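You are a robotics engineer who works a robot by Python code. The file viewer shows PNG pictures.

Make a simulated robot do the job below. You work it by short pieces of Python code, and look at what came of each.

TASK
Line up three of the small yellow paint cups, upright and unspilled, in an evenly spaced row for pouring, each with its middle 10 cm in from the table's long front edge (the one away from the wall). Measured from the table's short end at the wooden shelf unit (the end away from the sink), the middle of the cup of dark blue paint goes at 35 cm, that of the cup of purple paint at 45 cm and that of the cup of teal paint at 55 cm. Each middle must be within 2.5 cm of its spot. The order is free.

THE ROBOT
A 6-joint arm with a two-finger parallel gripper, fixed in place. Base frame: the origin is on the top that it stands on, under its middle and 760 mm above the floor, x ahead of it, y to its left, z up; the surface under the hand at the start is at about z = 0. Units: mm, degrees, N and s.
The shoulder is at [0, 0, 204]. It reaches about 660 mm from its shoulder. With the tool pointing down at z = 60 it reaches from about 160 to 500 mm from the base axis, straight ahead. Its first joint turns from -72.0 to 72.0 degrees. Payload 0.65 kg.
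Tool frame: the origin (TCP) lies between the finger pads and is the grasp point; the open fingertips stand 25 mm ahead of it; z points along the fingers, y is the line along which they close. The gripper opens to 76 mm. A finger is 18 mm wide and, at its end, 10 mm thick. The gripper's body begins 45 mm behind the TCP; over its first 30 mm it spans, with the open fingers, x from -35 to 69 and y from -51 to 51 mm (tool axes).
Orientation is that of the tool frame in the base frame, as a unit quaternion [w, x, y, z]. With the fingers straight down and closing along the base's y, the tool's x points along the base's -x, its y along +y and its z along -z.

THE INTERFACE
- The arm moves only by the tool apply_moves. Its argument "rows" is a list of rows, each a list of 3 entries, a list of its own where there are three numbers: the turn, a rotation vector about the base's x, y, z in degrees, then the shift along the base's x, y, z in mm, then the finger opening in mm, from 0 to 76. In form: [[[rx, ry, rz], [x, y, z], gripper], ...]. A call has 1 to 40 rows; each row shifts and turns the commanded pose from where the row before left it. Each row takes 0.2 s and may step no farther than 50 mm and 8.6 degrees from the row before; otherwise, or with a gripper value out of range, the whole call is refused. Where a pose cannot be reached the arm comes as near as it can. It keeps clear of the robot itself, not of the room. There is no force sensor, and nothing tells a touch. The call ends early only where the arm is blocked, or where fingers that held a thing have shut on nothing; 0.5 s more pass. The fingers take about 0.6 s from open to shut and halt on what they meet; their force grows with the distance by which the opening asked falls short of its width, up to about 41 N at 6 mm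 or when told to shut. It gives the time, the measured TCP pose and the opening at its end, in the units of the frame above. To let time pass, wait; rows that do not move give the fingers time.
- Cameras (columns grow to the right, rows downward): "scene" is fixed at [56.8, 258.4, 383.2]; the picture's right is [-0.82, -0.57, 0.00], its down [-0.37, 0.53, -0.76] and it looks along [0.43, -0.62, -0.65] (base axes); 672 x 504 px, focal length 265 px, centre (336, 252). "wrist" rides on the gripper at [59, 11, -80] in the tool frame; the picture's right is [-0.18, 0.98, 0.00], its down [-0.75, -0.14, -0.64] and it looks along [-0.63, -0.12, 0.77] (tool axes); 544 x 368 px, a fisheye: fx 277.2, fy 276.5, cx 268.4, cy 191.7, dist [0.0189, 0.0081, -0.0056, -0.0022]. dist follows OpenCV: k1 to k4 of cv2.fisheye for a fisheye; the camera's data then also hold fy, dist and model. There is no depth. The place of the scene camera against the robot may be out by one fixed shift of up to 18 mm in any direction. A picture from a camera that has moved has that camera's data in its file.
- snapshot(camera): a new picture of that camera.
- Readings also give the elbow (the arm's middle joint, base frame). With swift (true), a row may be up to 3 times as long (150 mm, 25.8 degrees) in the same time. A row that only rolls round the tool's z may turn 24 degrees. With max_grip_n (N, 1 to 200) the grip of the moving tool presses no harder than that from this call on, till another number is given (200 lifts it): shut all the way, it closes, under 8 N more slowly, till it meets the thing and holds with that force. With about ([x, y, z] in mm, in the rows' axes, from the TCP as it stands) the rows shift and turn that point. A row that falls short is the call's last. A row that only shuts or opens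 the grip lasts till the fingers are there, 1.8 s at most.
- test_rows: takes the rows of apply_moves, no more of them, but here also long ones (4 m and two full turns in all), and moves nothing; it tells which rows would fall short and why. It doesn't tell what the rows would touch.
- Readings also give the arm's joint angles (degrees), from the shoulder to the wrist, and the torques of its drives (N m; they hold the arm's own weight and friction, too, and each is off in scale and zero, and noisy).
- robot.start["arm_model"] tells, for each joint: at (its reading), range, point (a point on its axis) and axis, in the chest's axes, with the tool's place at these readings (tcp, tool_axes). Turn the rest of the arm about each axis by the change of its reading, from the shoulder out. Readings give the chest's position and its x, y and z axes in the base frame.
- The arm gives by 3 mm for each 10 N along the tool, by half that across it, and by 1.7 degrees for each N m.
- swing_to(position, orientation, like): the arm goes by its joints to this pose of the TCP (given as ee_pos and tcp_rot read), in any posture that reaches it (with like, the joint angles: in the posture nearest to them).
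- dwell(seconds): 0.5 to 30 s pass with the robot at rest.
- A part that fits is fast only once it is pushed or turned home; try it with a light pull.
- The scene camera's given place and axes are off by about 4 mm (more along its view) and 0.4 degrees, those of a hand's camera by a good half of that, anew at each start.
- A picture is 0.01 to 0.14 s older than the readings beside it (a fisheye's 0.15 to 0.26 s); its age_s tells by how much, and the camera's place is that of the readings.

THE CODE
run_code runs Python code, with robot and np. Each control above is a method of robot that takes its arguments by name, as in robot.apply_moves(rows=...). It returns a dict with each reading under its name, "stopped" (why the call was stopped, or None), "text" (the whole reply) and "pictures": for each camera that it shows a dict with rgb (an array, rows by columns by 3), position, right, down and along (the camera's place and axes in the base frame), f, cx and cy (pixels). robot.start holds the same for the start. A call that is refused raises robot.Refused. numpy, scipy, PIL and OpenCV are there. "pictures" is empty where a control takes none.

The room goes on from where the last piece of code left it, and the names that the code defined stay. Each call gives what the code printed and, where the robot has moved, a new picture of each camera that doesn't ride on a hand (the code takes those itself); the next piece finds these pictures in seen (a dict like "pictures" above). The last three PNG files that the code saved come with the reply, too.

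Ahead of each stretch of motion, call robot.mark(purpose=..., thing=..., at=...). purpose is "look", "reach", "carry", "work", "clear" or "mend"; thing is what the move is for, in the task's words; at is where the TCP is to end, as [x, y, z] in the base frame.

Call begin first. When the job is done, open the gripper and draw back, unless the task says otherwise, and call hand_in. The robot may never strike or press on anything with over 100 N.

Request:
begin()

```text
The code runs in /workdir/runs/start0.
time_s: 0.0
ee_pos: [193.2, 133.0, 229.2]
tcp_rot: [0.0, 0.0, 1.0, -0.001]
width: 75.9
joint angles: [-34.6, -19.2, 0.0, 89.7, 0.0, 90.0, 34.6]
joint torques: [0.19, -2.12, -0.66, -6.39, -0.04, 0.05, -0.08]
elbow: [-55.3, -35.8, 394.0]
chest position: [-0.8, 1.5, 203.6]
chest axes: [[1.0, -0.0002, 0.0], [0.0002, 1.0, 0.0], [0.0, 0.0, 1.0]]
at 0 s; pictures: scene
```

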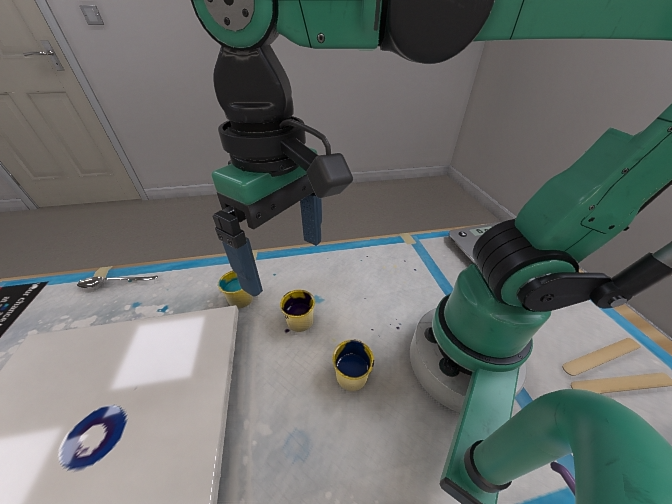

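```python
from PIL import Image
import json
print({k:v for k,v in robot.start.items() if k not in('pictures',)})
s=robot.snapshot(camera='scene'); w=robot.snapshot(camera='wrist')
S=s['pictures']['scene']; W=w['pictures']['wrist']
for p in (S,W): print({k:v for k,v in p.items() if k!='rgb'})
Image.fromarray(S['rgb']).resize((1344,1008),Image.LANCZOS).save('s0.png')
Image.fromarray(W['rgb']).resize((1088,736),Image.LANCZOS).save('w0.png')
```

```text
{'stopped': None, 'text': 'time_s: 0.0\nee_pos: [193.2, 133.0, 229.2]\ntcp_rot: [0.0, 0.0, 1.0, -0.001]\nwidth: 75.9\njoint angles: [-34.6, -19.2, 0.0, 89.7, 0.0, 90.0, 34.6]\njoint torques: [0.19, -2.12, -0.66, -6.39, -0.04, 0.05, -0.08]\nelbow: [-55.3, -35.8, 394.0]\nchest position: [-0.8, 1.5, 203.6]\nchest axes: [[1.0, -0.0002, 0.0], [0.0002, 1.0, 0.0], [0.0, 0.0, 1.0]]', 'time_s': 0.0, 'ee_pos': [193.2, 133.0, 229.2], 'tcp_rot': [0.0, 0.0, 1.0, -0.001], 'width': 75.9, 'joint angles': [-34.6, -19.2, 0.0, 89.7, 0.0, 90.0, 34.6], 'joint torques': [0.19, -2.12, -0.66, -6.39, -0.04, 0.05, -0.08], 'elbow': [-55.3, -35.8, 394.0], 'chest position': [-0.8, 1.5, 203.6], 'chest axes': [[1.0, -0.0002, 0.0], [0.0002, 1.0, 0.0], [0.0, 0.0, 1.0]], 'arm_model': {'at': [-34.59, -19.25, 0.0, 89.66, -0.01, 89.97, 34.61], 'range': [[-69.0, 69.0], [-52.0, 84.0], [0.0, 0.0], [28.0, 167.0], [-164.0, 164.0], [-115.0, 115.0], [-172.0, 172.0]], 'point': [[0.0, 0.0, -104.0], [0.0, 0.0, 0.0], [-16.3, -11.2, 56.7], [-54.3, -37.4, 188.8], [110.4, 76.1, 190.0], [192.7, 132.9, 190.0], [192.7, 132.9, 131.0]], 'axis': [[0.0, 0.0, -1.0], [0.0, 0.0, 0.0], [0.0, 0.0, 0.0], [0.0, 0.0, 0.0], [0.8232, 0.5677, 0.0], [-0.5677, 0.8232, -0.0002], [0.0005, 0.0001, -1.0]], 'slides': [False, False, False, False, False, False, False], 'tcp': [192.8, 132.9, 24.0], 'tool_axes':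 [[-1.0, 0.0004, -0.0005], [0.0004, 1.0, 0.0001], [0.0005, 0.0001, -1.0]]}}
{'position': array([ 56.8, 258.4, 383.2]), 'right': array([-0.8212, -0.5707,  0.    ]), 'down': array([-0.3703,  0.5328, -0.7609]), 'along': array([ 0.4342, -0.6249, -0.6488]), 'f': 264.6, 'cx': 336.0, 'cy': 252.0, 'age_s': 0.041}
{'position': array([132.9, 143. , 309. ]), 'right': array([ 0.1856,  0.9826, -0.    ]), 'down': array([ 0.753 , -0.1422,  0.6424]), 'along': array([ 0.6313, -0.1192, -0.7663]), 'f': 277.2, 'cx': 268.4, 'cy': 191.7, 'fy': 276.5, 'dist': array([ 0.0189,  0.0081, -0.0056, -0.0022]), 'model': 'fisheye', 'age_s': 0.166}
at 0 s; pictures: s0.png, w0.png
```

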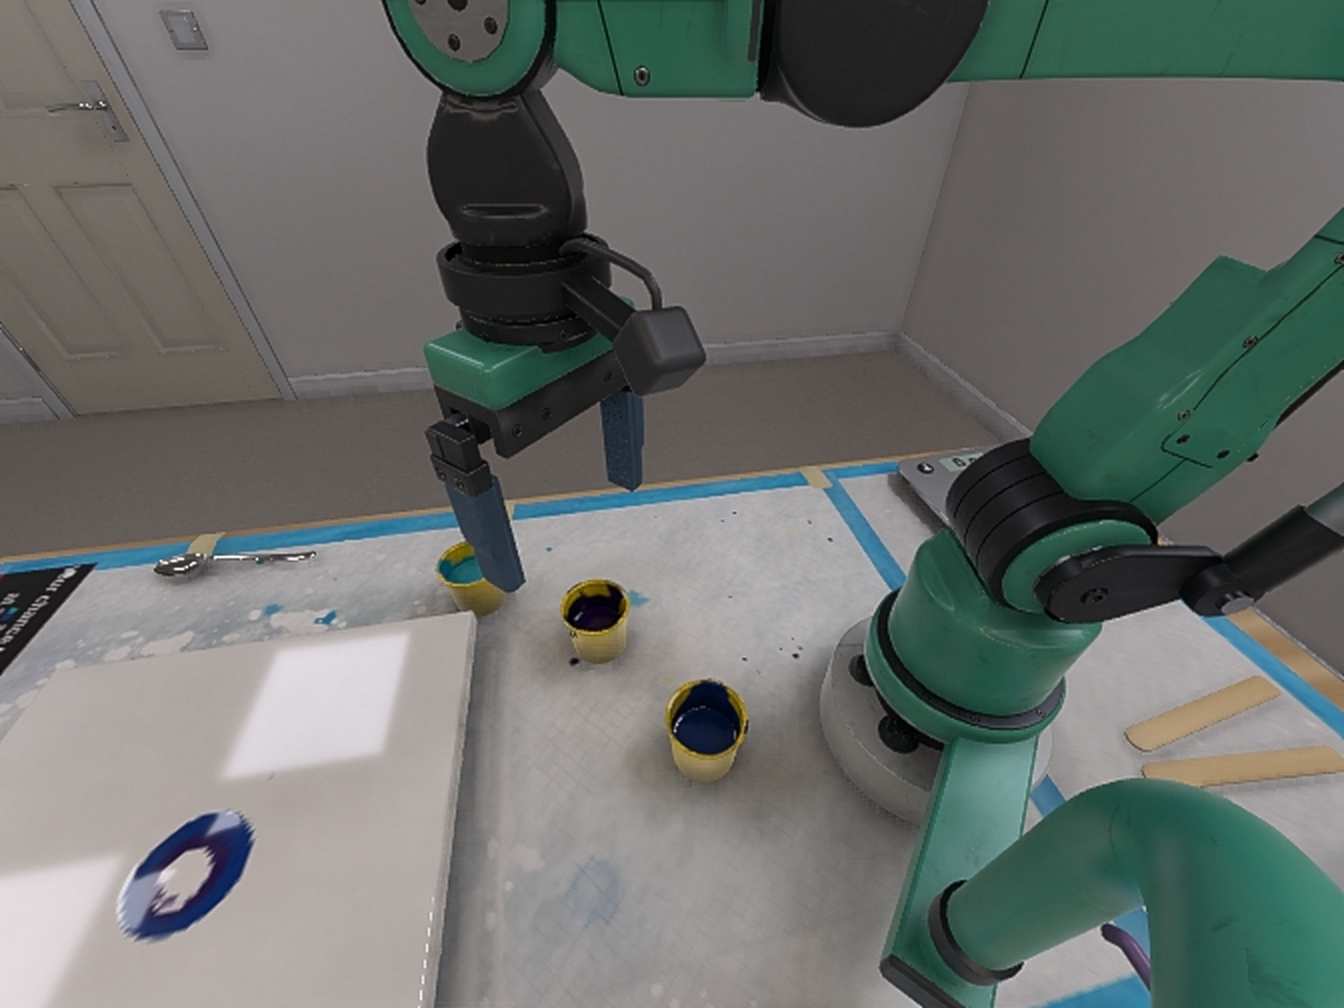

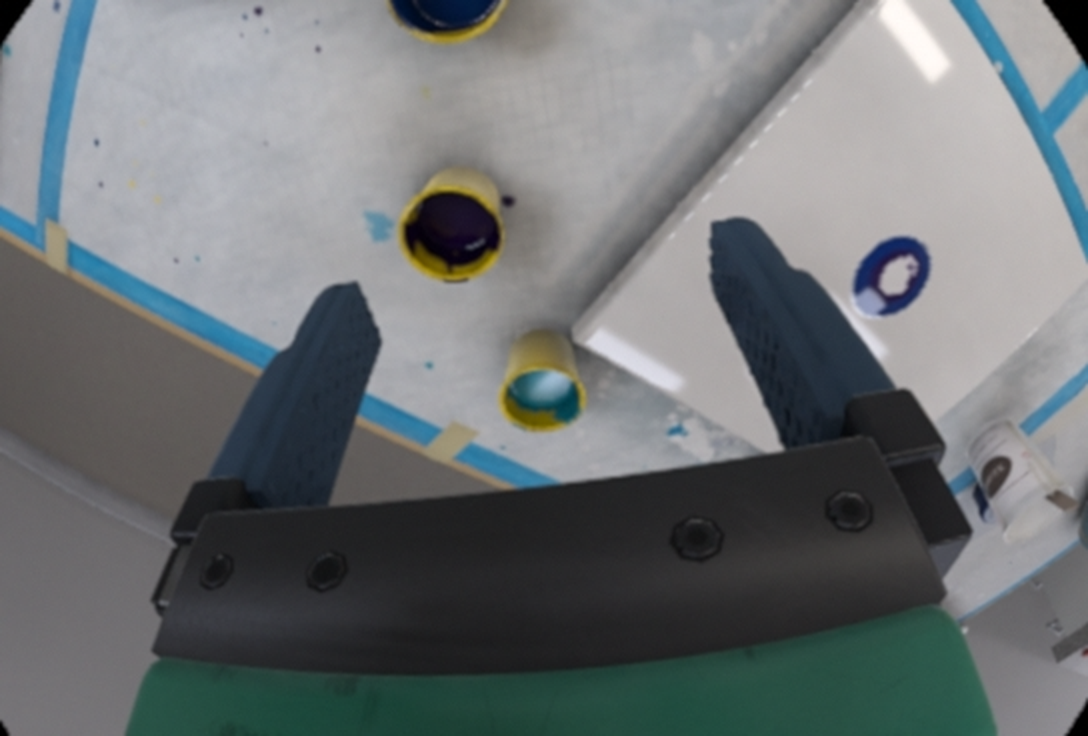

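```python
import cv2
def proj(C,P):
    P=np.asarray(P,float); d=P-C['position']
    x=d@C['right']; y=d@C['down']; z=d@C['along']
    if C.get('model')=='fisheye':
        r=np.hypot(x,y); th=np.arctan2(r,z); k=C['dist']
        td=th*(1+k[0]*th**2+k[1]*th**4+k[2]*th**6+k[3]*th**8)
        u=C['cx']+C['f']*td*x/np.maximum(r,1e-9); v=C['cy']+C['fy']*td*y/np.maximum(r,1e-9)
        bad=th>1.35
    else:
        bad=z<=1
        u=C['cx']+C['f']*x/np.maximum(z,1e-6); v=C['cy']+C['f']*y/np.maximum(z,1e-6)
    return np.stack([np.where(bad,-1e4,u),np.where(bad,-1e4,v)],-1)
def ray(C,uv):
    uv=np.asarray(uv,float)
    x=(uv[...,0]-C['cx'])/C['f']; y=(uv[...,1]-C['cy'])/C.get('fy',C['f'])
    if C.get('model')=='fisheye':
        td=np.hypot(x,y); k=C['dist']; th=td.copy()
        for _ in range(30): th=td/(1+k[0]*th**2+k[1]*th**4+k[2]*th**6+k[3]*th**8)
        s=np.sin(th)/np.maximum(td,1e-9); x=x*s;y=y*s;z=np.cos(th)
    else: z=np.ones_like(x)
    d=x[...,None]*C['right']+y[...,None]*C['down']+z[...,None]*C['along']
    return d/np.linalg.norm(d,axis=-1,keepdims=True)
def onz(C,uv,z=0):
    d=ray(C,uv); t=(z-C['position'][2])/d[...,2]
    return C['position']+d*t[...,None]
def top(C,xr=(-500,900),yr=(-600,800),sc=0.8,z=0,grid=100):
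    # image right = +x, image up = +y
    xs=np.arange(xr[0],xr[1],1/sc); ys=np.arange(yr[1],yr[0],-1/sc)
    X,Y=np.meshgrid(xs,ys); uv=proj(C,np.stack([X,Y,np.full_like(X,z)],-1)).astype(np.float32)
    im=cv2.remap(C['rgb'],uv[...,0],uv[...,1],cv2.INTER_CUBIC)
    im=np.ascontiguousarray(im)
    if grid:
      for x in range(int(np.ceil(xr[0]/grid))*grid,xr[1],grid):
        cv2.putText(im,str(x),(int((x-xr[0])*sc),12),0,0.4,(255,0,0))
        for y in range(int(np.ceil(yr[0]/grid))*grid,yr[1],grid):
            cv2.drawMarker(im,(int((x-xr[0])*sc),int((yr[1]-y)*sc)),(255,0,0),cv2.MARKER_CROSS,5)
      for y in range(int(np.ceil(yr[0]/grid))*grid,yr[1],grid):
        cv2.putText(im,str(y),(0,int((yr[1]-y)*sc)),0,0.4,(255,0,0))
    return im
Image.fromarray(top(S)).save('ts.png'); Image.fromarray(top(W)).save('tw.png')
```

```text
at 0 s; pictures: ts.png, tw.png
```

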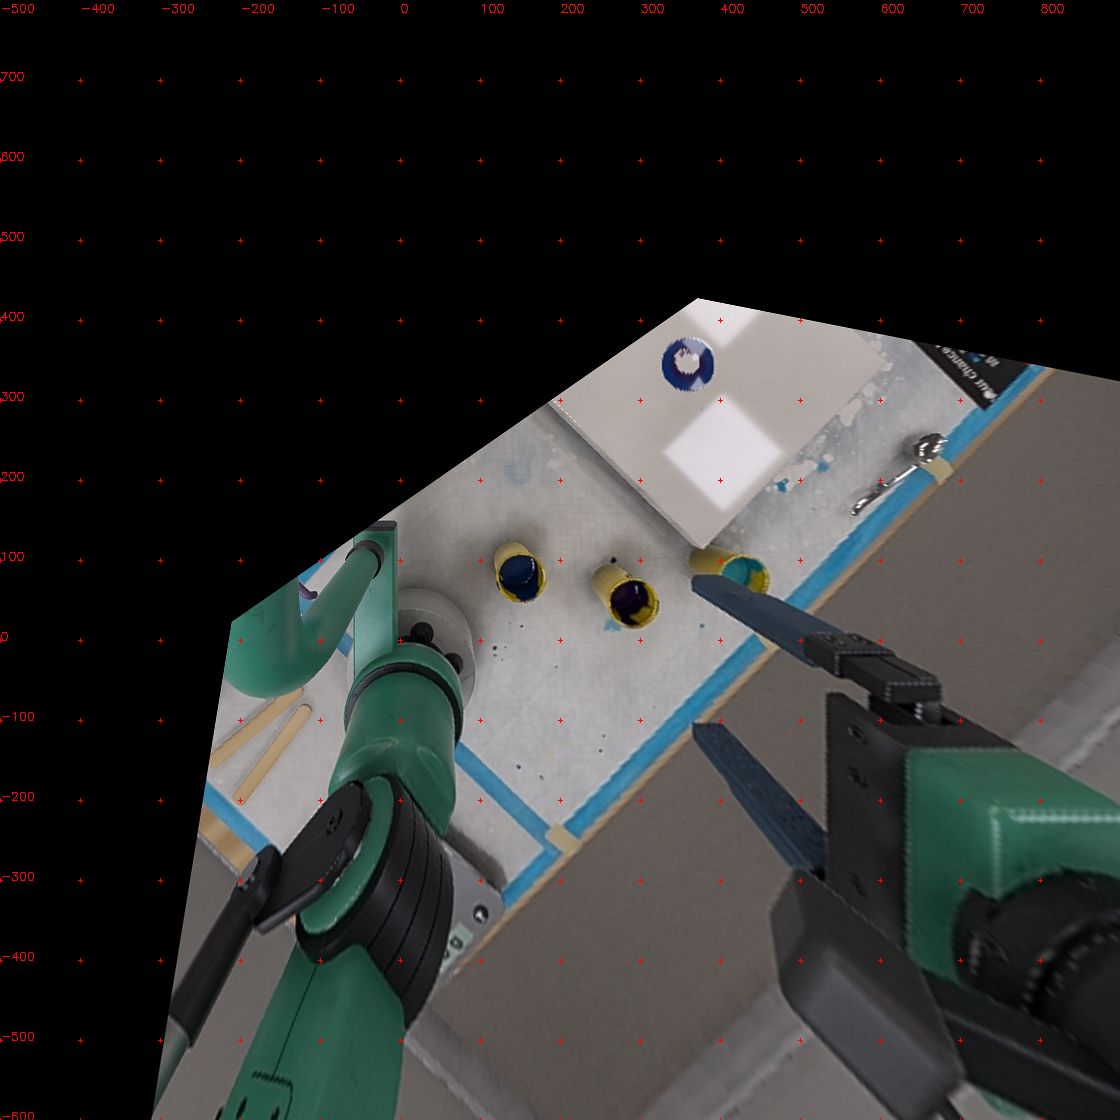

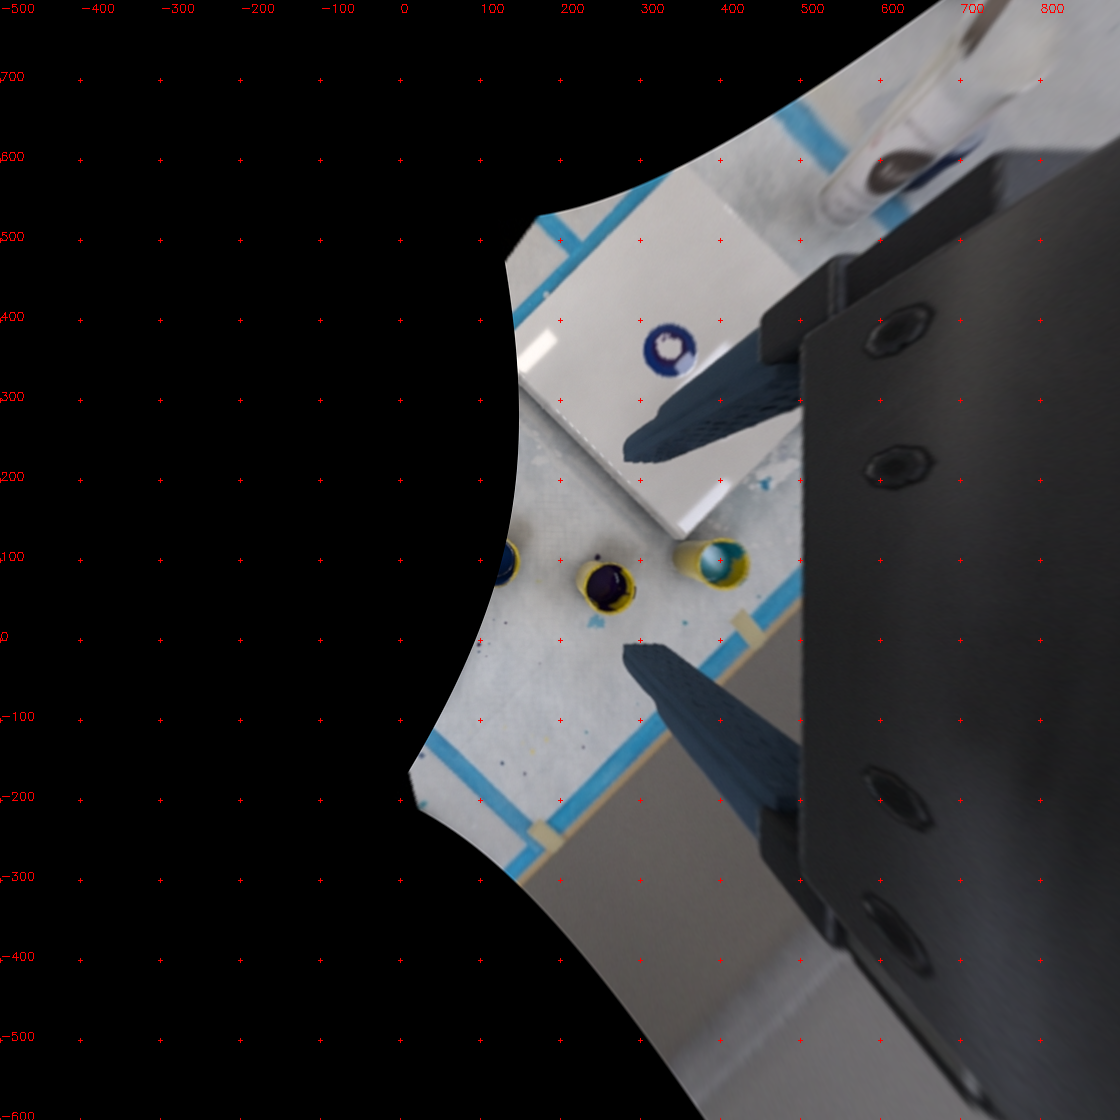

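```python
def crop(C,box,sc,name,step=10):
    x0,y0,x1,y1=box
    im=np.ascontiguousarray(np.array(Image.fromarray(C['rgb']).crop(box).resize(((x1-x0)*sc,(y1-y0)*sc),Image.BICUBIC)))
    if step:
      for x in range((x0//step+1)*step,x1,step):
        X=int((x-x0+0.5)*sc); cv2.line(im,(X,0),(X,6),(255,0,0)); cv2.putText(im,str(x),(X-10,18),0,0.35,(255,0,0))
      for y in range((y0//step+1)*step,y1,step):
        Y=int((y-y0+0.5)*sc); cv2.line(im,(0,Y),(6,Y),(255,0,0)); cv2.putText(im,str(y),(8,Y+4),0,0.35,(255,0,0))
    Image.fromarray(im).save(name)
crop(S,(552,260,672,400),8,'c1.png')
crop(S,(380,190,540,300),8,'c2.png')
crop(W,(424,150,544,368),5,'c3.png')
```

```text
at 0 s; pictures: c1.png, c2.png, c3.png
```

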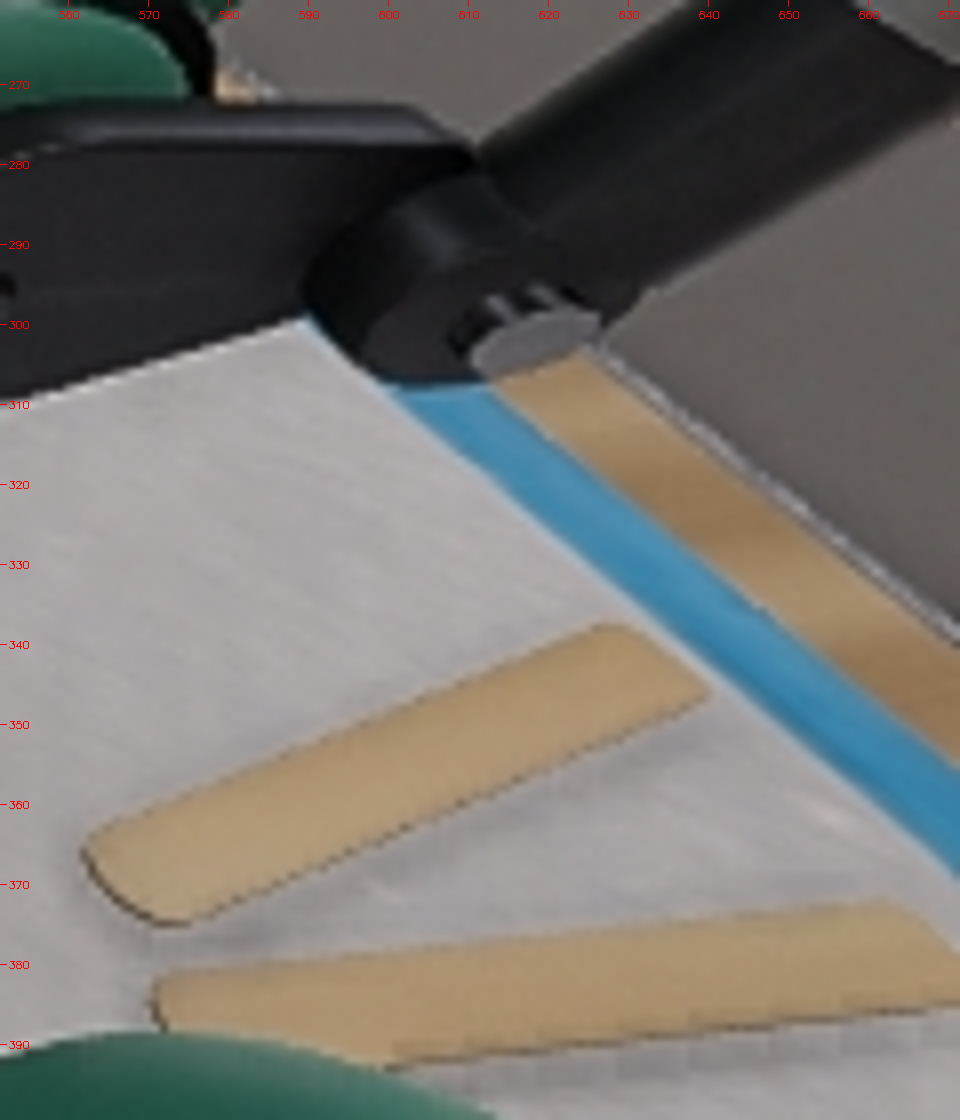

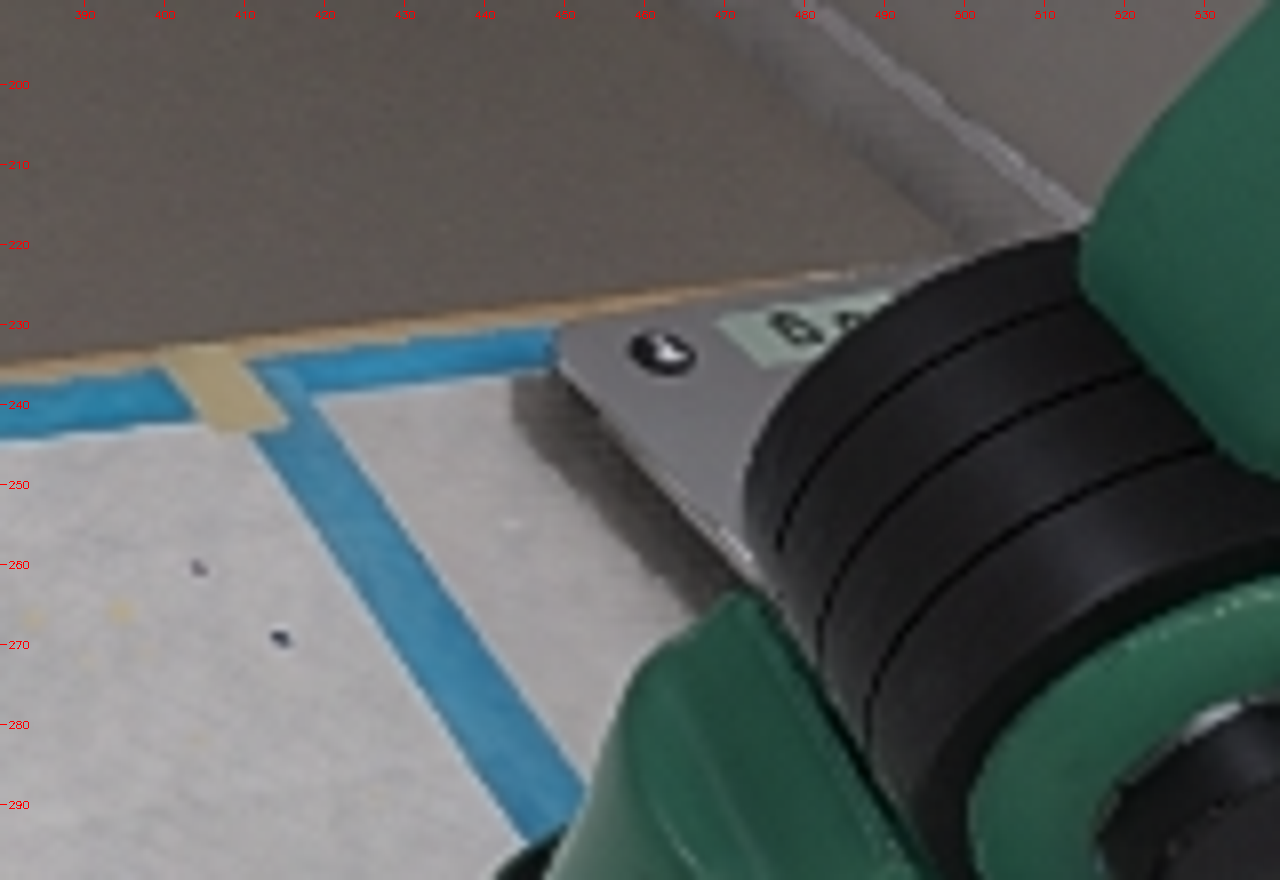

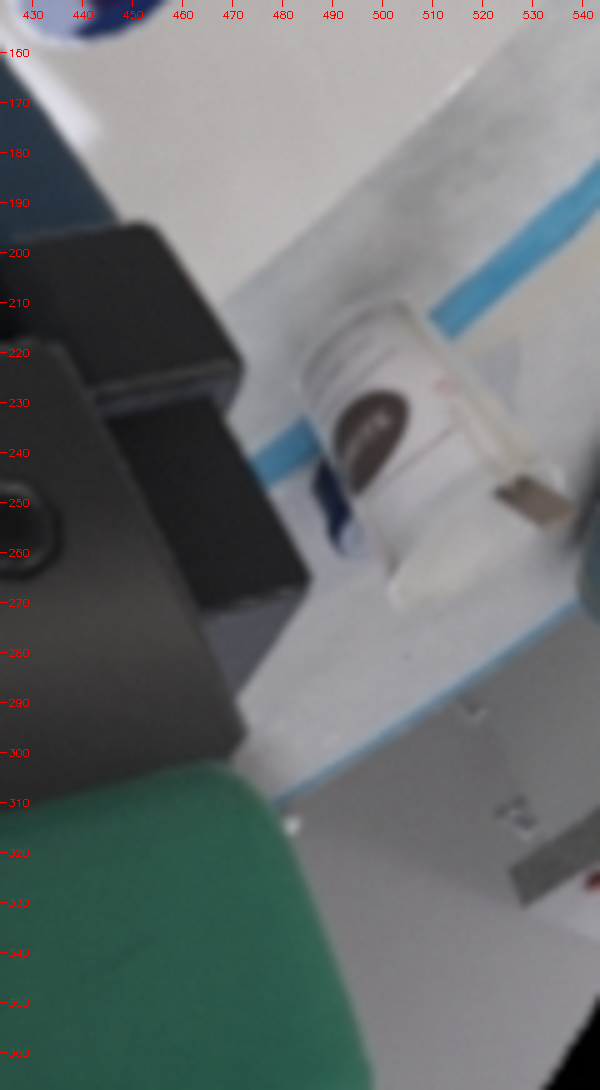

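```python
crop(S,(200,230,440,410),6,'c1.png')
crop(W,(0,0,310,250),4,'c2.png',20)
crop(S,(0,180,330,350),4,'c3.png',20)
```

```text
at 0 s; pictures: c1.png, c2.png, c3.png
```

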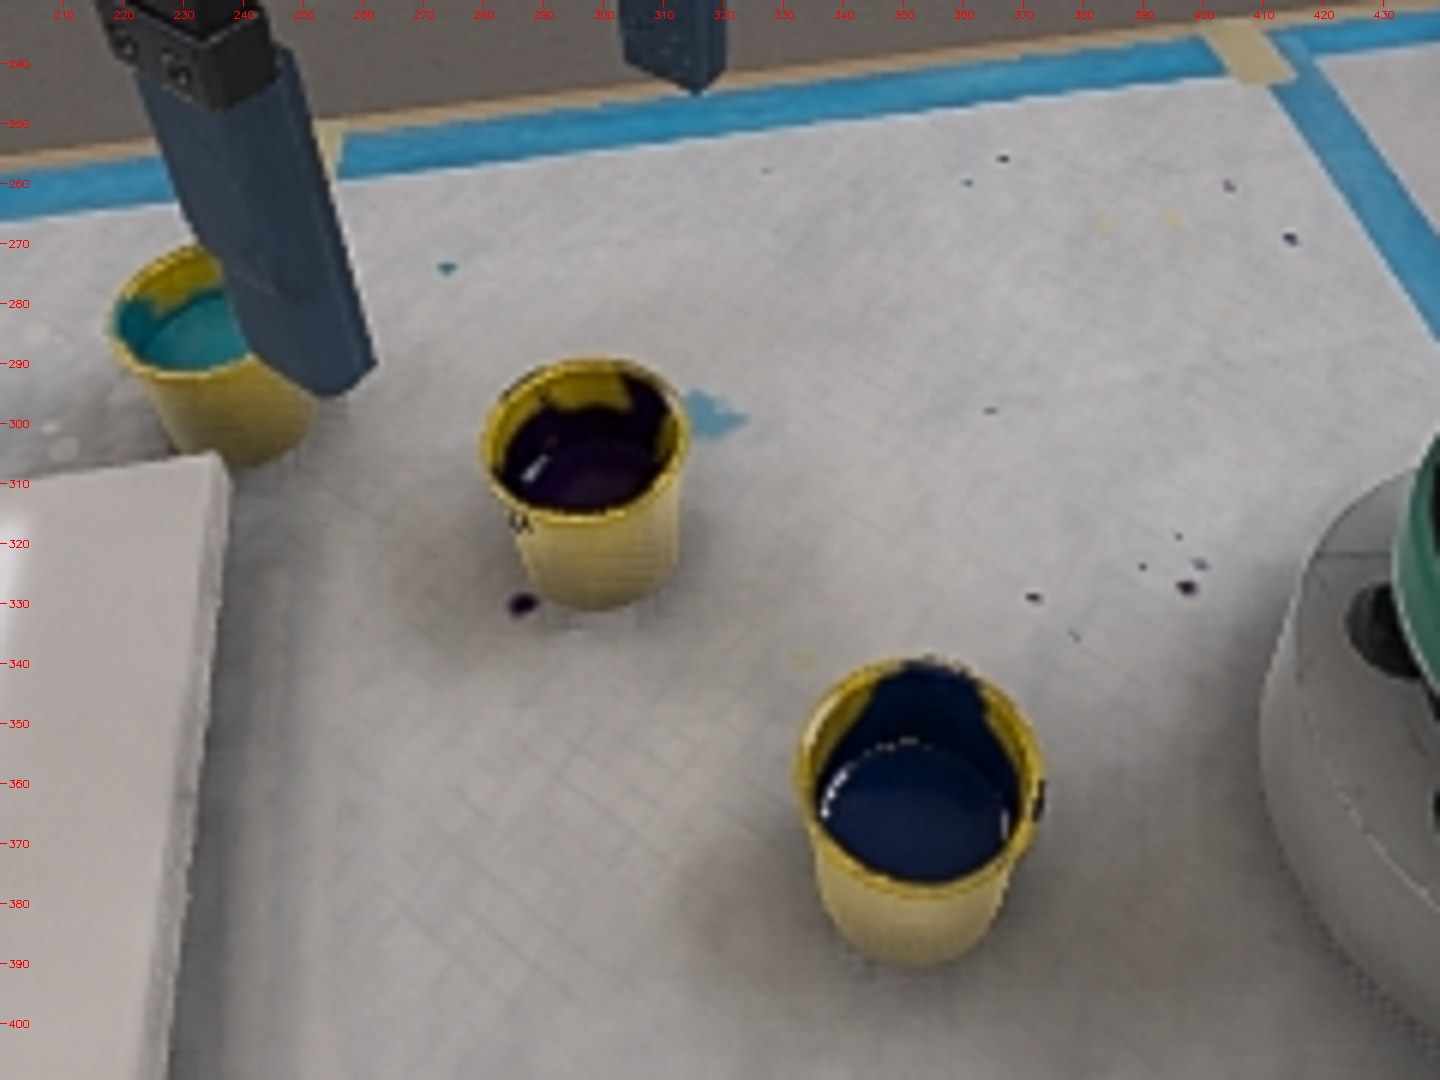

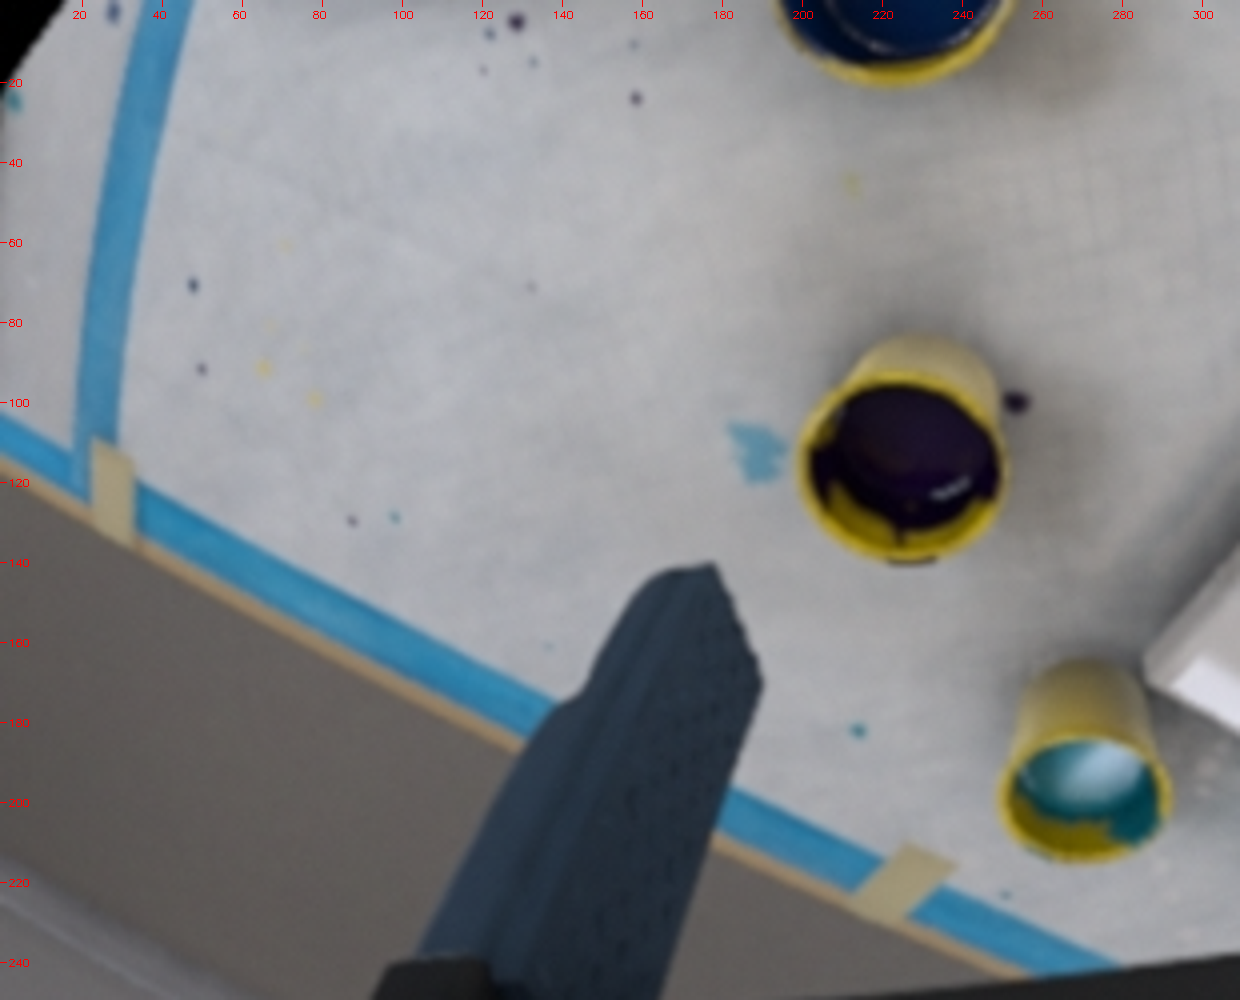

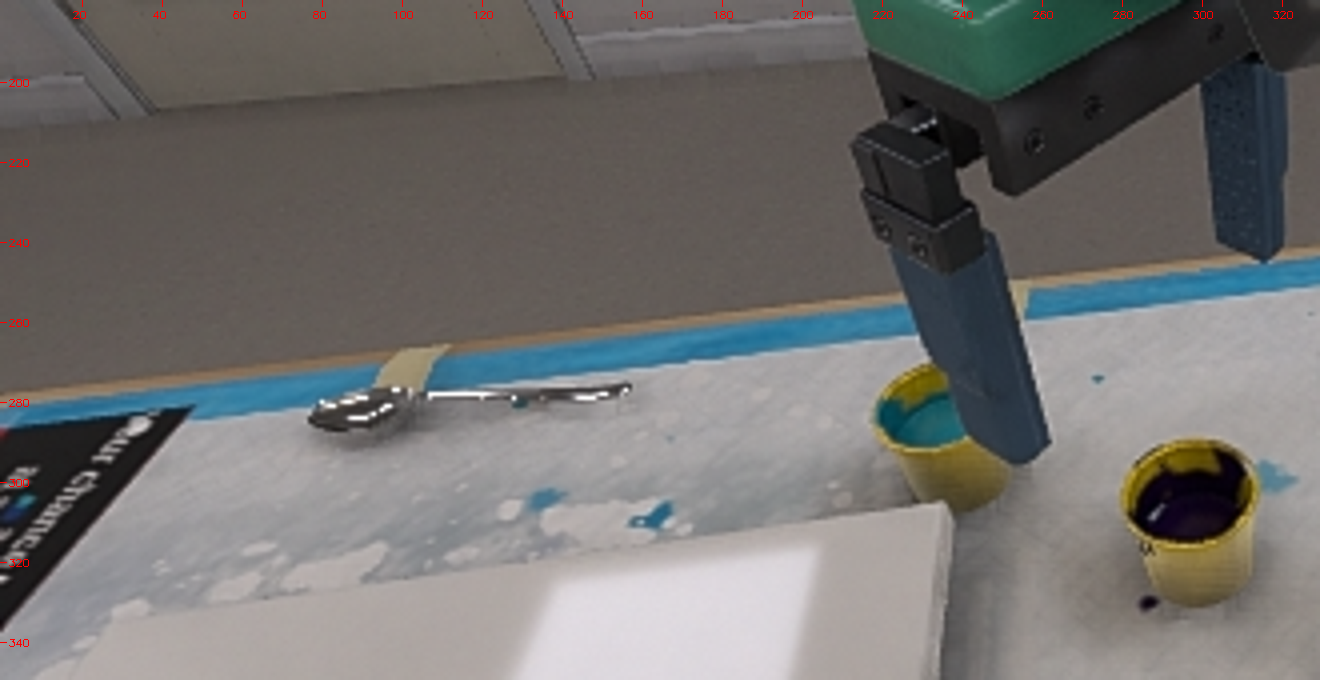

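```python
from scipy.optimize import least_squares
from scipy.spatial.transform import Rotation as R
def cen(C,uv,r=3):
    g=C['rgb'].astype(float)[...,0]
    u,v=uv
    for _ in range(3):
        x0,y0=int(round(u)),int(round(v))
        ys,xs=np.mgrid[max(y0-r,0):y0+r+1,max(x0-r,0):x0+r+1]
        p=g[ys,xs]; bg=np.percentile(p,70); wg=np.clip(bg-p,0,None); wg=np.clip(wg-0.25*wg.max(),0,None)
        u=(wg*xs).sum()/wg.sum(); v=(wg*ys).sum()/wg.sum()
    return np.array([u,v])
M=[((414.6,269.3),(47.9,70.8)),((404.4,260.5),(50,91.8)),((366.7,256),(87.5,129.6)),((360.8,260),(98.2,128.8)),((274,274.2),(214,182.3)),((286.6,330.2),(253.6,100.1)),((371.8,329.1),(158.5,24)),((397.3,327.4),(128.7,5)),((364.6,298),(132.3,71.3)),((390,324),(132.9,15)),((395.9,318.9),(120.5,17)),((162.5,308.5),(338.5,215))]
ms=np.array([cen(S,a) for a,b in M]); mw=np.array([cen(W,b) for a,b in M])
np.set_printoptions(precision=2,suppress=True,linewidth=150)
print(np.hstack([ms,mw,onz(S,ms)[:,:2],onz(W,mw)[:,:2],(onz(S,ms)-onz(W,mw))[:,:2]]))
def adj(C,dp,rv):
    D=dict(C); Rm=R.from_rotvec(np.radians(rv)).as_matrix()
    D['position']=C['position']+dp
    for k in('right','down','along'): D[k]=Rm@C[k]
    return D
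def res(p):
    s=adj(S,p[:3],p[3:6]); w=adj(W,p[6:9],p[9:12])
    P=onz(w,mw,p[12])
    return np.concatenate([((proj(s,P)-ms)/0.3).ravel(),p[:3]/11,p[3:6]/0.3,p[6:9]/2,p[9:12]/0.2,[(p[12]-0.5)/1]])
o=least_squares(res,np.zeros(13)); print(o.x); print(o.fun[:24]*0.3)
print(np.sqrt(np.diag(np.linalg.inv(o.jac.T@o.jac))))
S1=adj(S,o.x[:3],o.x[3:6]); W1=adj(W,o.x[6:9],o.x[9:12])
# fingertips
tcp=np.array(robot.start['ee_pos'])
for sy in (1,-1):
  for dy in (38,48):
    for dx in(-9,9):
      P=tcp+[dx,sy*dy,-25]; print(P,proj(S,P),proj(S1,P),proj(W,P),proj(W1,P))
```

```text
[[ 414.61  269.27   47.86   70.85  147.91 -158.37  127.22 -153.49   20.69   -4.88]
 [ 404.35  260.65   49.99   91.87  176.23 -171.02  155.38 -166.71   20.85   -4.31]
 [ 366.75  256.     87.65  129.88  250.16 -138.07  228.69 -133.51   21.47   -4.56]
 [ 360.79  260.     98.23  128.91  254.19 -119.36  232.41 -114.89   21.78   -4.47]
 [ 274.01  274.21  214.16  182.26  377.     18.33  355.69   21.92   21.31   -3.59]
 [ 286.77  330.19  253.31  100.18  266.27   99.93  246.39  103.58   19.88   -3.65]
 [ 371.7   329.04  158.58   24.22  151.72   17.65  131.57   21.91   20.15   -4.25]
 [ 397.63  327.03  128.68    5.09  117.94  -10.53   97.98   -5.25   19.96   -5.29]
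 [ 364.54  298.    132.22   71.41  194.78  -32.94  174.22  -29.07   20.56   -3.87]
 [ 390.    324.    132.87   15.08  131.06   -8.63  110.9    -4.09   20.15   -4.54]
 [ 396.    319.    120.41   17.07  127.03  -23.67  107.28  -19.63   19.75   -4.04]
 [ 164.04  308.65  337.69  214.75  476.31  192.33  455.52  195.02   20.78   -2.69]]
[-17.21   3.58  -0.98  -0.01   0.15  -0.2    0.57  -0.12  -0.18  -0.03   0.02   0.08   0.55]
[-0.09 -0.01  0.02 -0.15  0.11  0.07  0.27  0.13  0.09  0.06 -0.08 -0.07  0.07  0.   -0.26  0.3   0.18 -0.13  0.    0.05 -0.11 -0.3  -0.1   0.07]
[2.5  2.39 2.74 0.19 0.19 0.18 1.97 1.97 1.94 0.17 0.17 0.17 1.  ]
[184.2 171.  204.2] [271.93 301.69] [259.66 289.34] [356.9  113.82] [357.23 112.95]
[202.2 171.  204.2] [257.35 292.49] [245.94 280.88] [357.42 149.65] [357.7  148.98]
[184.2 181.  204.2] [263.24 309.52] [251.   296.55] [379.19 111.28] [379.59 110.46]
[202.2 181.  204.2] [248.55 299.8 ] [237.2  287.62] [378.09 146.92] [378.44 146.28]
[184.2  95.  204.2] [325.  253.9] [312.95 245.04] [183.75 142.65] [183.4  141.69]
[202.2  95.  204.2] [311.41 247.58] [300.06 239.15] [196.76 174.38] [196.42 173.61]
[184.2  85.  204.2] [330.65 248.82] [318.65 240.3 ] [164.21 146.93] [163.79 145.99]
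[202.2  85.  204.2] [317.19 242.77] [305.88 234.66] [178.2  177.65] [177.79 176.88]
at 0 s; pictures: none, as the robot has not moved
```

```python
ft=[((-9,38),(262,290)),((-9,-38),(315.5,245)),((-9,-48),(320.5,240.5)),((9,-38),(303.5,239.5))]
def res2(p):
    s=adj(S,p[:3],p[3:6])
    return np.concatenate([res(p)]+[(proj(s,tcp+[a[0],a[1],-25]+p[13:16])-b)/1.2 for a,b in ft]+[p[13:16]/0.7])
o=least_squares(res2,np.zeros(16)); print(o.x)
S1=adj(S,o.x[:3],o.x[3:6]); W1=adj(W,o.x[6:9],o.x[9:12]); cal=o.x.copy()
from scipy.ndimage import map_coordinates
def edge(C,a,b,n=25,h=3.5):
    a=np.array(a,float);b=np.array(b,float); t=(b-a)/np.linalg.norm(b-a); nn=np.array([t[1],-t[0]])
    g=C['rgb'].astype(float); g=g[...,0]
    out=[]
    for f in np.linspace(0,1,n):
        p=a+(b-a)*f; ss=np.arange(-h,h,0.1); q=p+ss[:,None]*nn
        v=map_coordinates(g,[q[:,1],q[:,0]],order=3); d=-np.gradient(v); out.append(q[np.argmax(d)])
    return np.array(out)
e1=np.vstack([edge(S,(5,276.5),(215,255)),edge(S,(262,249.5),(298,245.5)),edge(S,(325,242),(470,225.5))])
E1=onz(S1,e1)[:,:2]
def line(E):
    c=E.mean(0); u,s,vt=np.linalg.svd(E-c); d=vt[0]; n=np.array([d[1],-d[0]]); 
    if n@c<0:n=-n
    return n,n@c,np.std((E-c)@n),np.degrees(np.arctan2(n[1],n[0]))
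print(line(E1))
e1w=np.vstack([edge(W,(2,119),(60,152)),edge(W,(60,152),(125,186)),edge(W,(180,212),(245,241))]); print(line(onz(W1,e1w)[:,:2]))
nF,dF,_,_=line(E1); tA=np.array([-nF[1],nF[0]])
for nm,pts in dict(wood_out=[(624,303.5),(648,322),(670.5,340),(580,268.5)],gray_out=[(627.5,302.5),(670.5,337.5),(586,271.5)],tape_out=[(612,307.5),(670.5,355.5)],tape_in=[(589.5,299.5),(599.5,308),(670.5,369)]).items():
    P=onz(S1,np.array(pts))[:,:2]; print(nm,P@tA,dF-P@nF)
crop(S,(610,290,672,360),14,'c1.png',5)
crop(S,(565,255,605,285),20,'c2.png',5)
```

```text
[-15.23   4.57  -0.71   0.     0.17  -0.19   2.12   0.78  -0.21  -0.02  -0.02   0.11   0.58  -0.2   -0.11  -0.01]
(array([ 0.71, -0.71]), np.float64(324.4211545296703), np.float64(1.8109501731534372), np.float64(-44.955523947698445))
(array([ 0.71, -0.7 ]), np.float64(316.87284547756474), np.float64(2.631774454407124), np.float64(-44.69423909552066))
wood_out [-355.44 -356.41 -355.89 -356.08] [276.31 316.64 351.08 183.75]
gray_out [-364.02 -360.95 -360.54] [275.55 347.45 193.53]
tape_out [-325.26 -326.21] [279.94 372.38]
tape_in [-301.87 -302.14 -302.55] [257.16 276.85 389.36]
at 0 s; pictures: c1.png, c2.png
```

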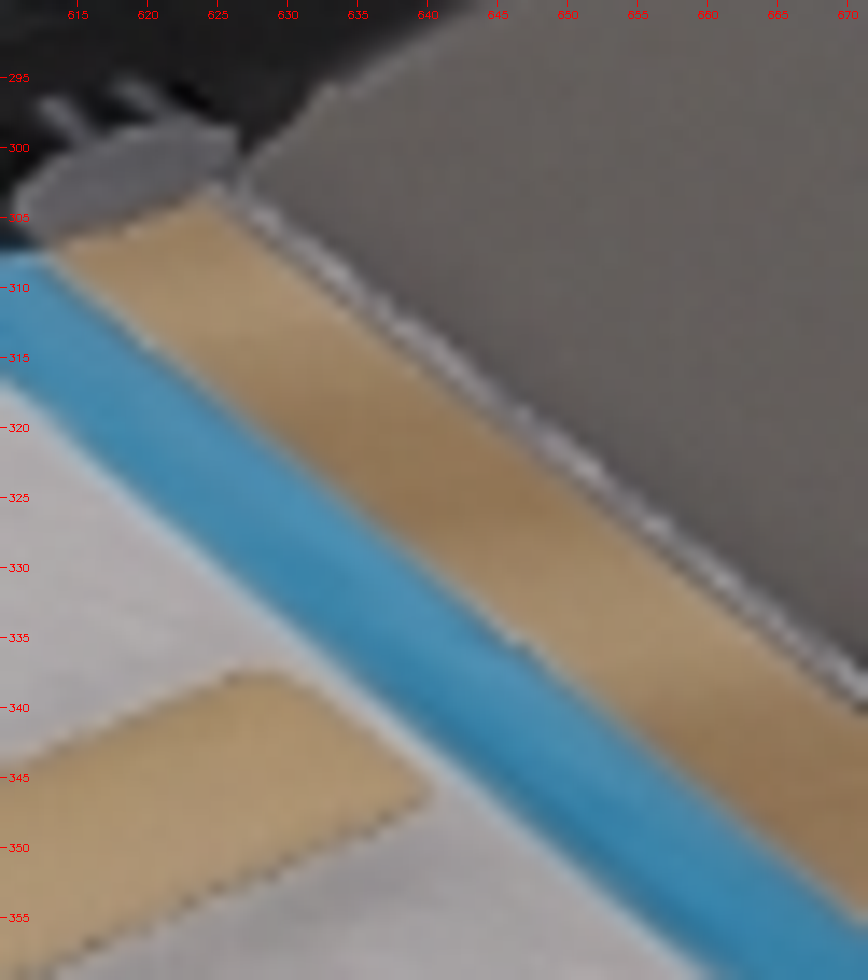

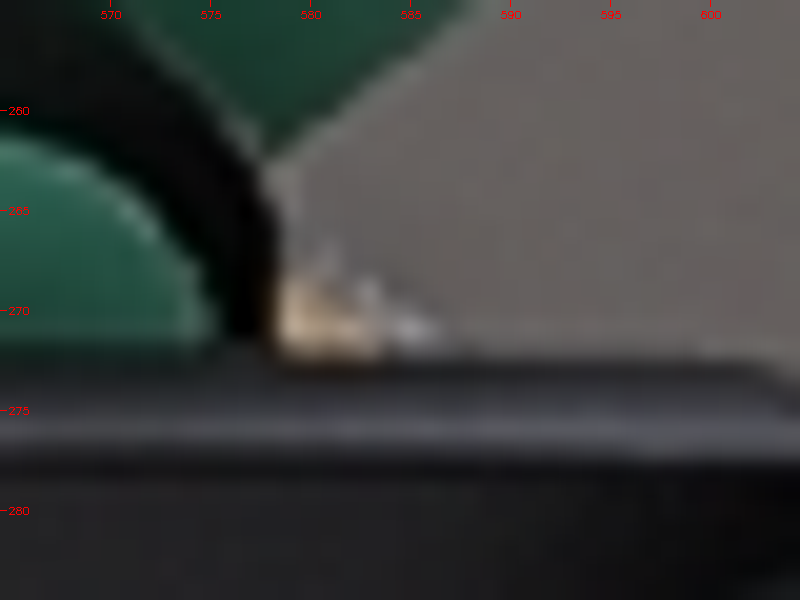

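```python
e1w=np.vstack([edge(W,(60,152),(2,119)),edge(W,(125,186),(60,152)),edge(W,(245,241),(180,212))]); print(line(onz(W1,e1w)[:,:2]))
crop(S,(270,280,325,340),14,'c1.png',5)
crop(S,(322,332,385,398),14,'c2.png',5)
crop(W,(185,70,315,225),7,'c3.png',10)
```

```text
(array([ 0.71, -0.71]), np.float64(325.0816020109135), np.float64(0.3139029520814954), np.float64(-44.848553858848625))
at 0 s; pictures: c1.png, c2.png, c3.png
```

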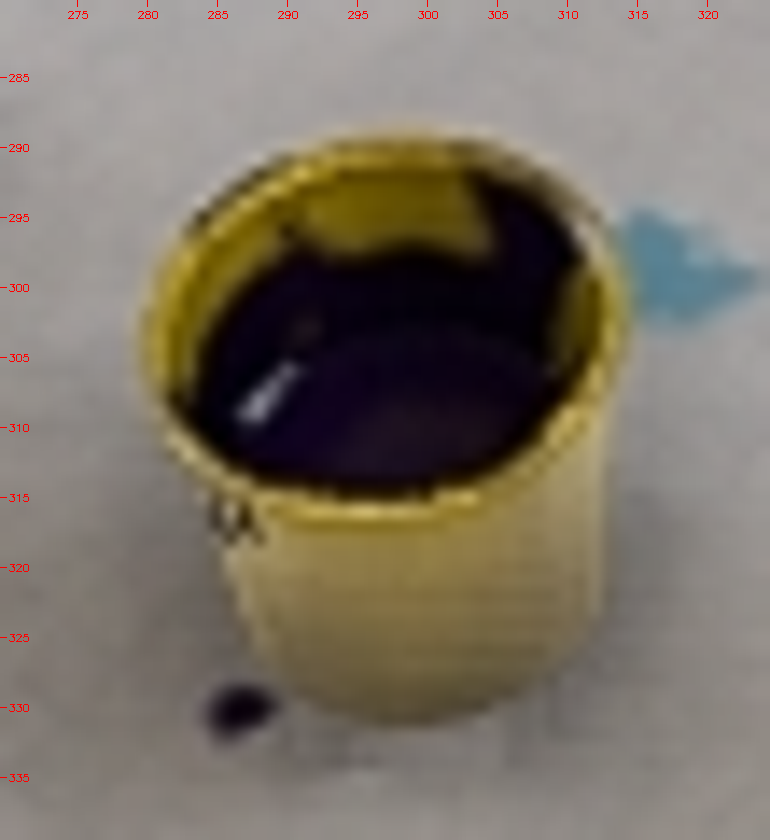

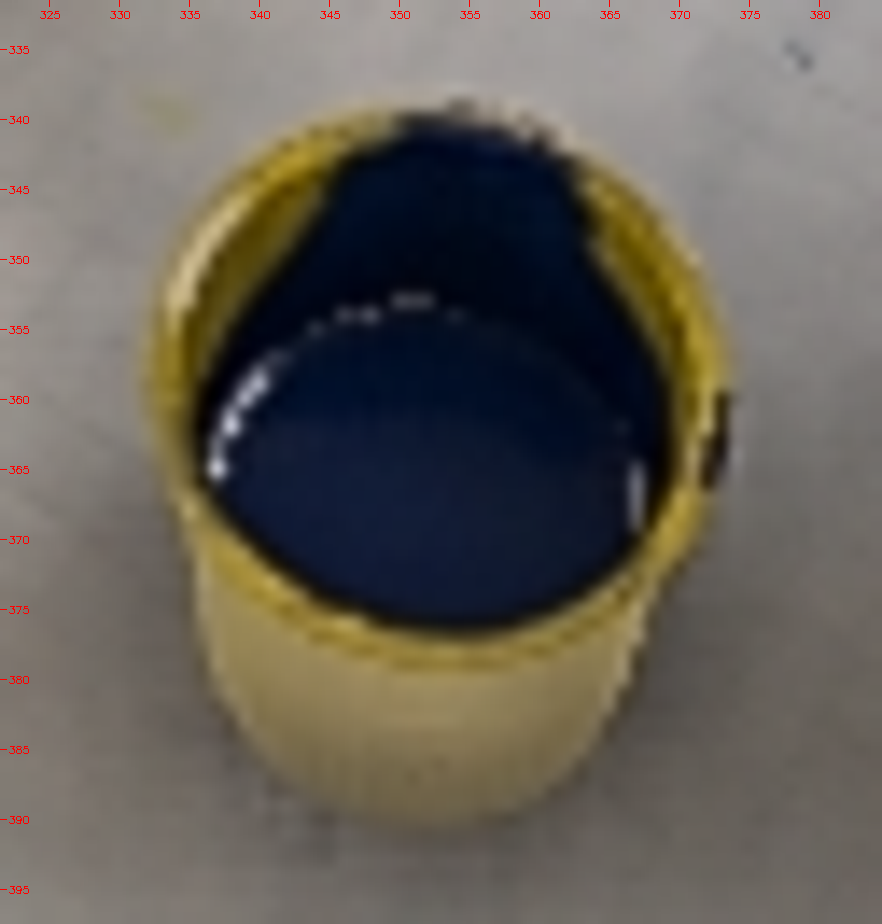

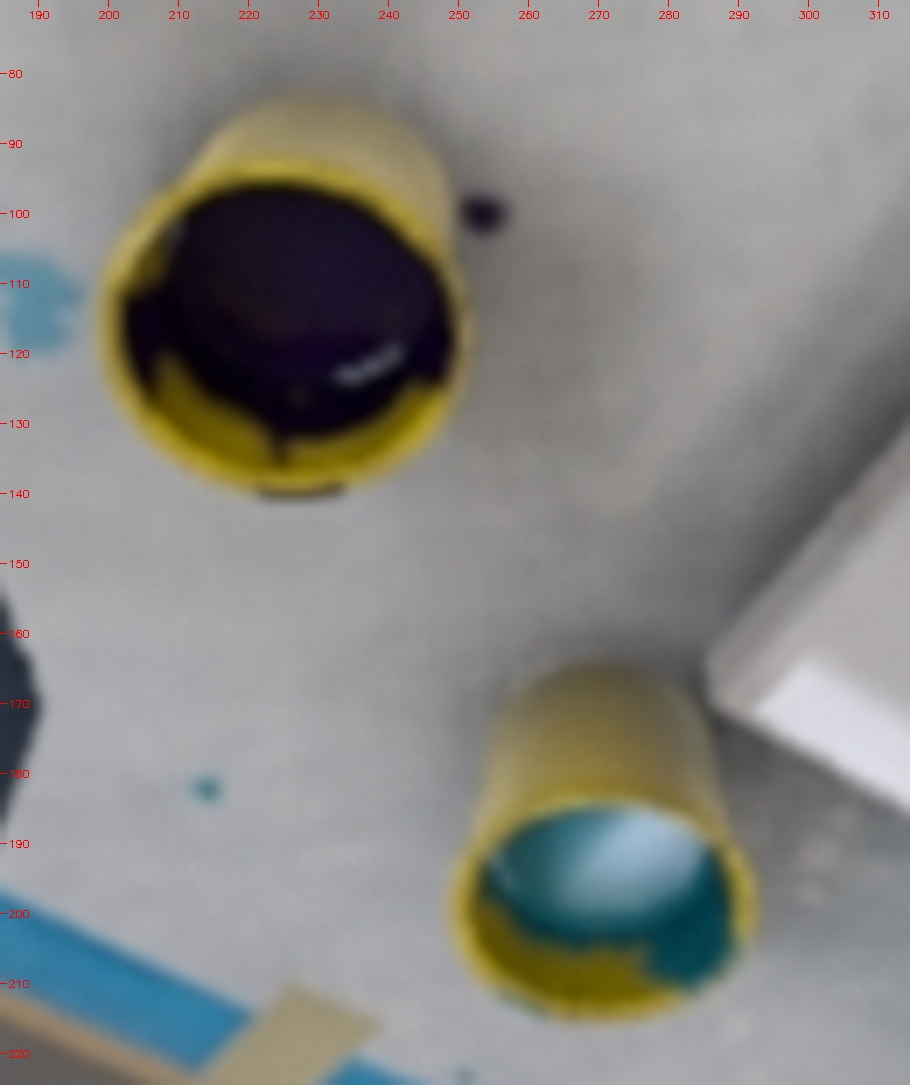

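```python
def cp(box,sc,pts): return np.array(pts,float)/sc+np.array(box[:2])-0.5
obs=[
('p',S1,'rim',cp((270,280),14,[(139,335),(165,255),(270,162),(400,128),(520,153),(600,220),(630,305),(600,400),(490,510),(370,532),(240,510),(160,435)])),
('p',S1,'bot',cp((270,280),14,[(270,672),(330,715),(400,728),(480,716),(560,670),(598,620)])),
('b',S1,'rim',cp((322,332),14,[(143,370),(165,255),(270,140),(430,100),(590,155),(690,255),(735,390),(705,530),(600,640),(470,672),(320,643),(215,570)])),
('b',S1,'bot',cp((322,332),14,[(225,715),(310,797),(440,828),(550,790),(615,710)])),
('p',W1,'rim',cp((185,70),7,[(98,310),(125,230),(200,172),(280,160),(380,190),(450,260),(472,335),(435,435),(360,485),(220,485),(130,410)])),
('p',W1,'bot',cp((185,70),7,[(225,125),(270,99),(320,92),(380,108),(425,150)])),
('t',W1,'rim',cp((185,70),7,[(449,905),(475,840),(540,797),(605,786),(690,810),(742,860),(758,915),(725,985),(660,1015),(595,1022),(480,978)])),
('t',W1,'bot',cp((185,70),7,[(510,705),(550,672),(605,659),(660,674),(697,710)])),
('t',S1,'rim',cp((200,230),6,[(109,325),(125,283),(165,255),(200,245),(130,362),(185,379),(235,372)])),
('b',W1,'rim',cp((0,0),4,[(778,10),(810,58),(890,87),(960,70),(1005,22)])),
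]
ix=dict(b=0,p=2,t=4)
def rc(p):
    out=[]
    for c,C,k,pts in obs:
        z,r=(p[6],p[7]) if k=='rim' else (1,p[8])
        out.append(np.linalg.norm(onz(C,pts,z)[:,:2]-p[ix[c]:ix[c]+2],axis=1)-r)
    return np.concatenate(out)
oc=least_squares(rc,[120,100,245,70,365,105,50,27,20]); print(oc.x,np.std(oc.fun))
cups={c:oc.x[i:i+2] for c,i in ix.items()}
def tri(A,a,B,b):
    da=ray(A,np.array(a,float));db=ray(B,np.array(b,float))
    t=np.linalg.lstsq(np.stack([da,-db],1),B['position']-A['position'],rcond=None)[0]
    pa=A['position']+t[0]*da;pb=B['position']+t[1]*db
    return (pa+pb)/2,np.linalg.norm(pa-pb)
print('canvas corner',tri(S1,(235.5,305),W1,(291,171.5)))
print('puddle',tri(S1,(92,436),W1,(448,137)))
# paint level in blue: far edge of the surface
for z in (25,30,35): print(z,np.linalg.norm(onz(S1,cp((322,332),14,[(410,298),(258,380),(217,465),(636,490)]),z)[:,:2]-cups['b'],axis=1), np.linalg.norm(onz(S1,cp((270,280),14,[(420,323),(530,355)]),z)[:,:2]-cups['p'],axis=1), np.linalg.norm(onz(S1,cp((200,230),6,[(215,310),(160,335)]),z)[:,:2]-cups['t'],axis=1))
a=np.radians(-44.93); nF=np.array([np.cos(a),np.sin(a)]); tA=np.array([-nF[1],nF[0]]); dF=324.8; e0=-356.5
goal={c:nF*(dF-100)+tA*(e0+d) for c,d in dict(b=350,p=450,t=550).items()}
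for c in 'bpt': print(c,cups[c],np.linalg.norm(cups[c]),np.degrees(np.arctan2(*cups[c][::-1])),goal[c],np.linalg.norm(goal[c]),np.degrees(np.arctan2(*goal[c][::-1])))
```

```text
[121.65 106.78 242.84  78.24 362.55 103.85  49.47  27.86  21.77] 0.5529647410379462
canvas corner (array([326.95, 134.4 ,  42.16]), np.float64(3.4027098782869167))
puddle (array([314.24, 341.71,  35.43]), np.float64(1.7108593725194703))
25 [20.86 20.29 20.76 20.81] [19.16 19.63] [23.86 26.45]
30 [18.15 18.95 20.56 20.26] [15.18 17.5 ] [18.52 22.22]
35 [15.45 17.88 20.65 20.02] [11.26 16.08] [13.2  18.56]
b [121.65 106.78] 161.8651127968484 41.27413112799115 [ 154.56 -163.37] 224.8939527866412 -46.58622255544272
p [242.84  78.24] 255.1275843060501 17.857951844350108 [225.19 -92.57] 243.46927937626955 -22.34633976706321
t [362.55 103.85] 377.13230941145196 15.983724684260437 [295.81 -21.77] 296.6096593167525 -4.209278210166066
at 0 s; pictures: none, as the robot has not moved
```

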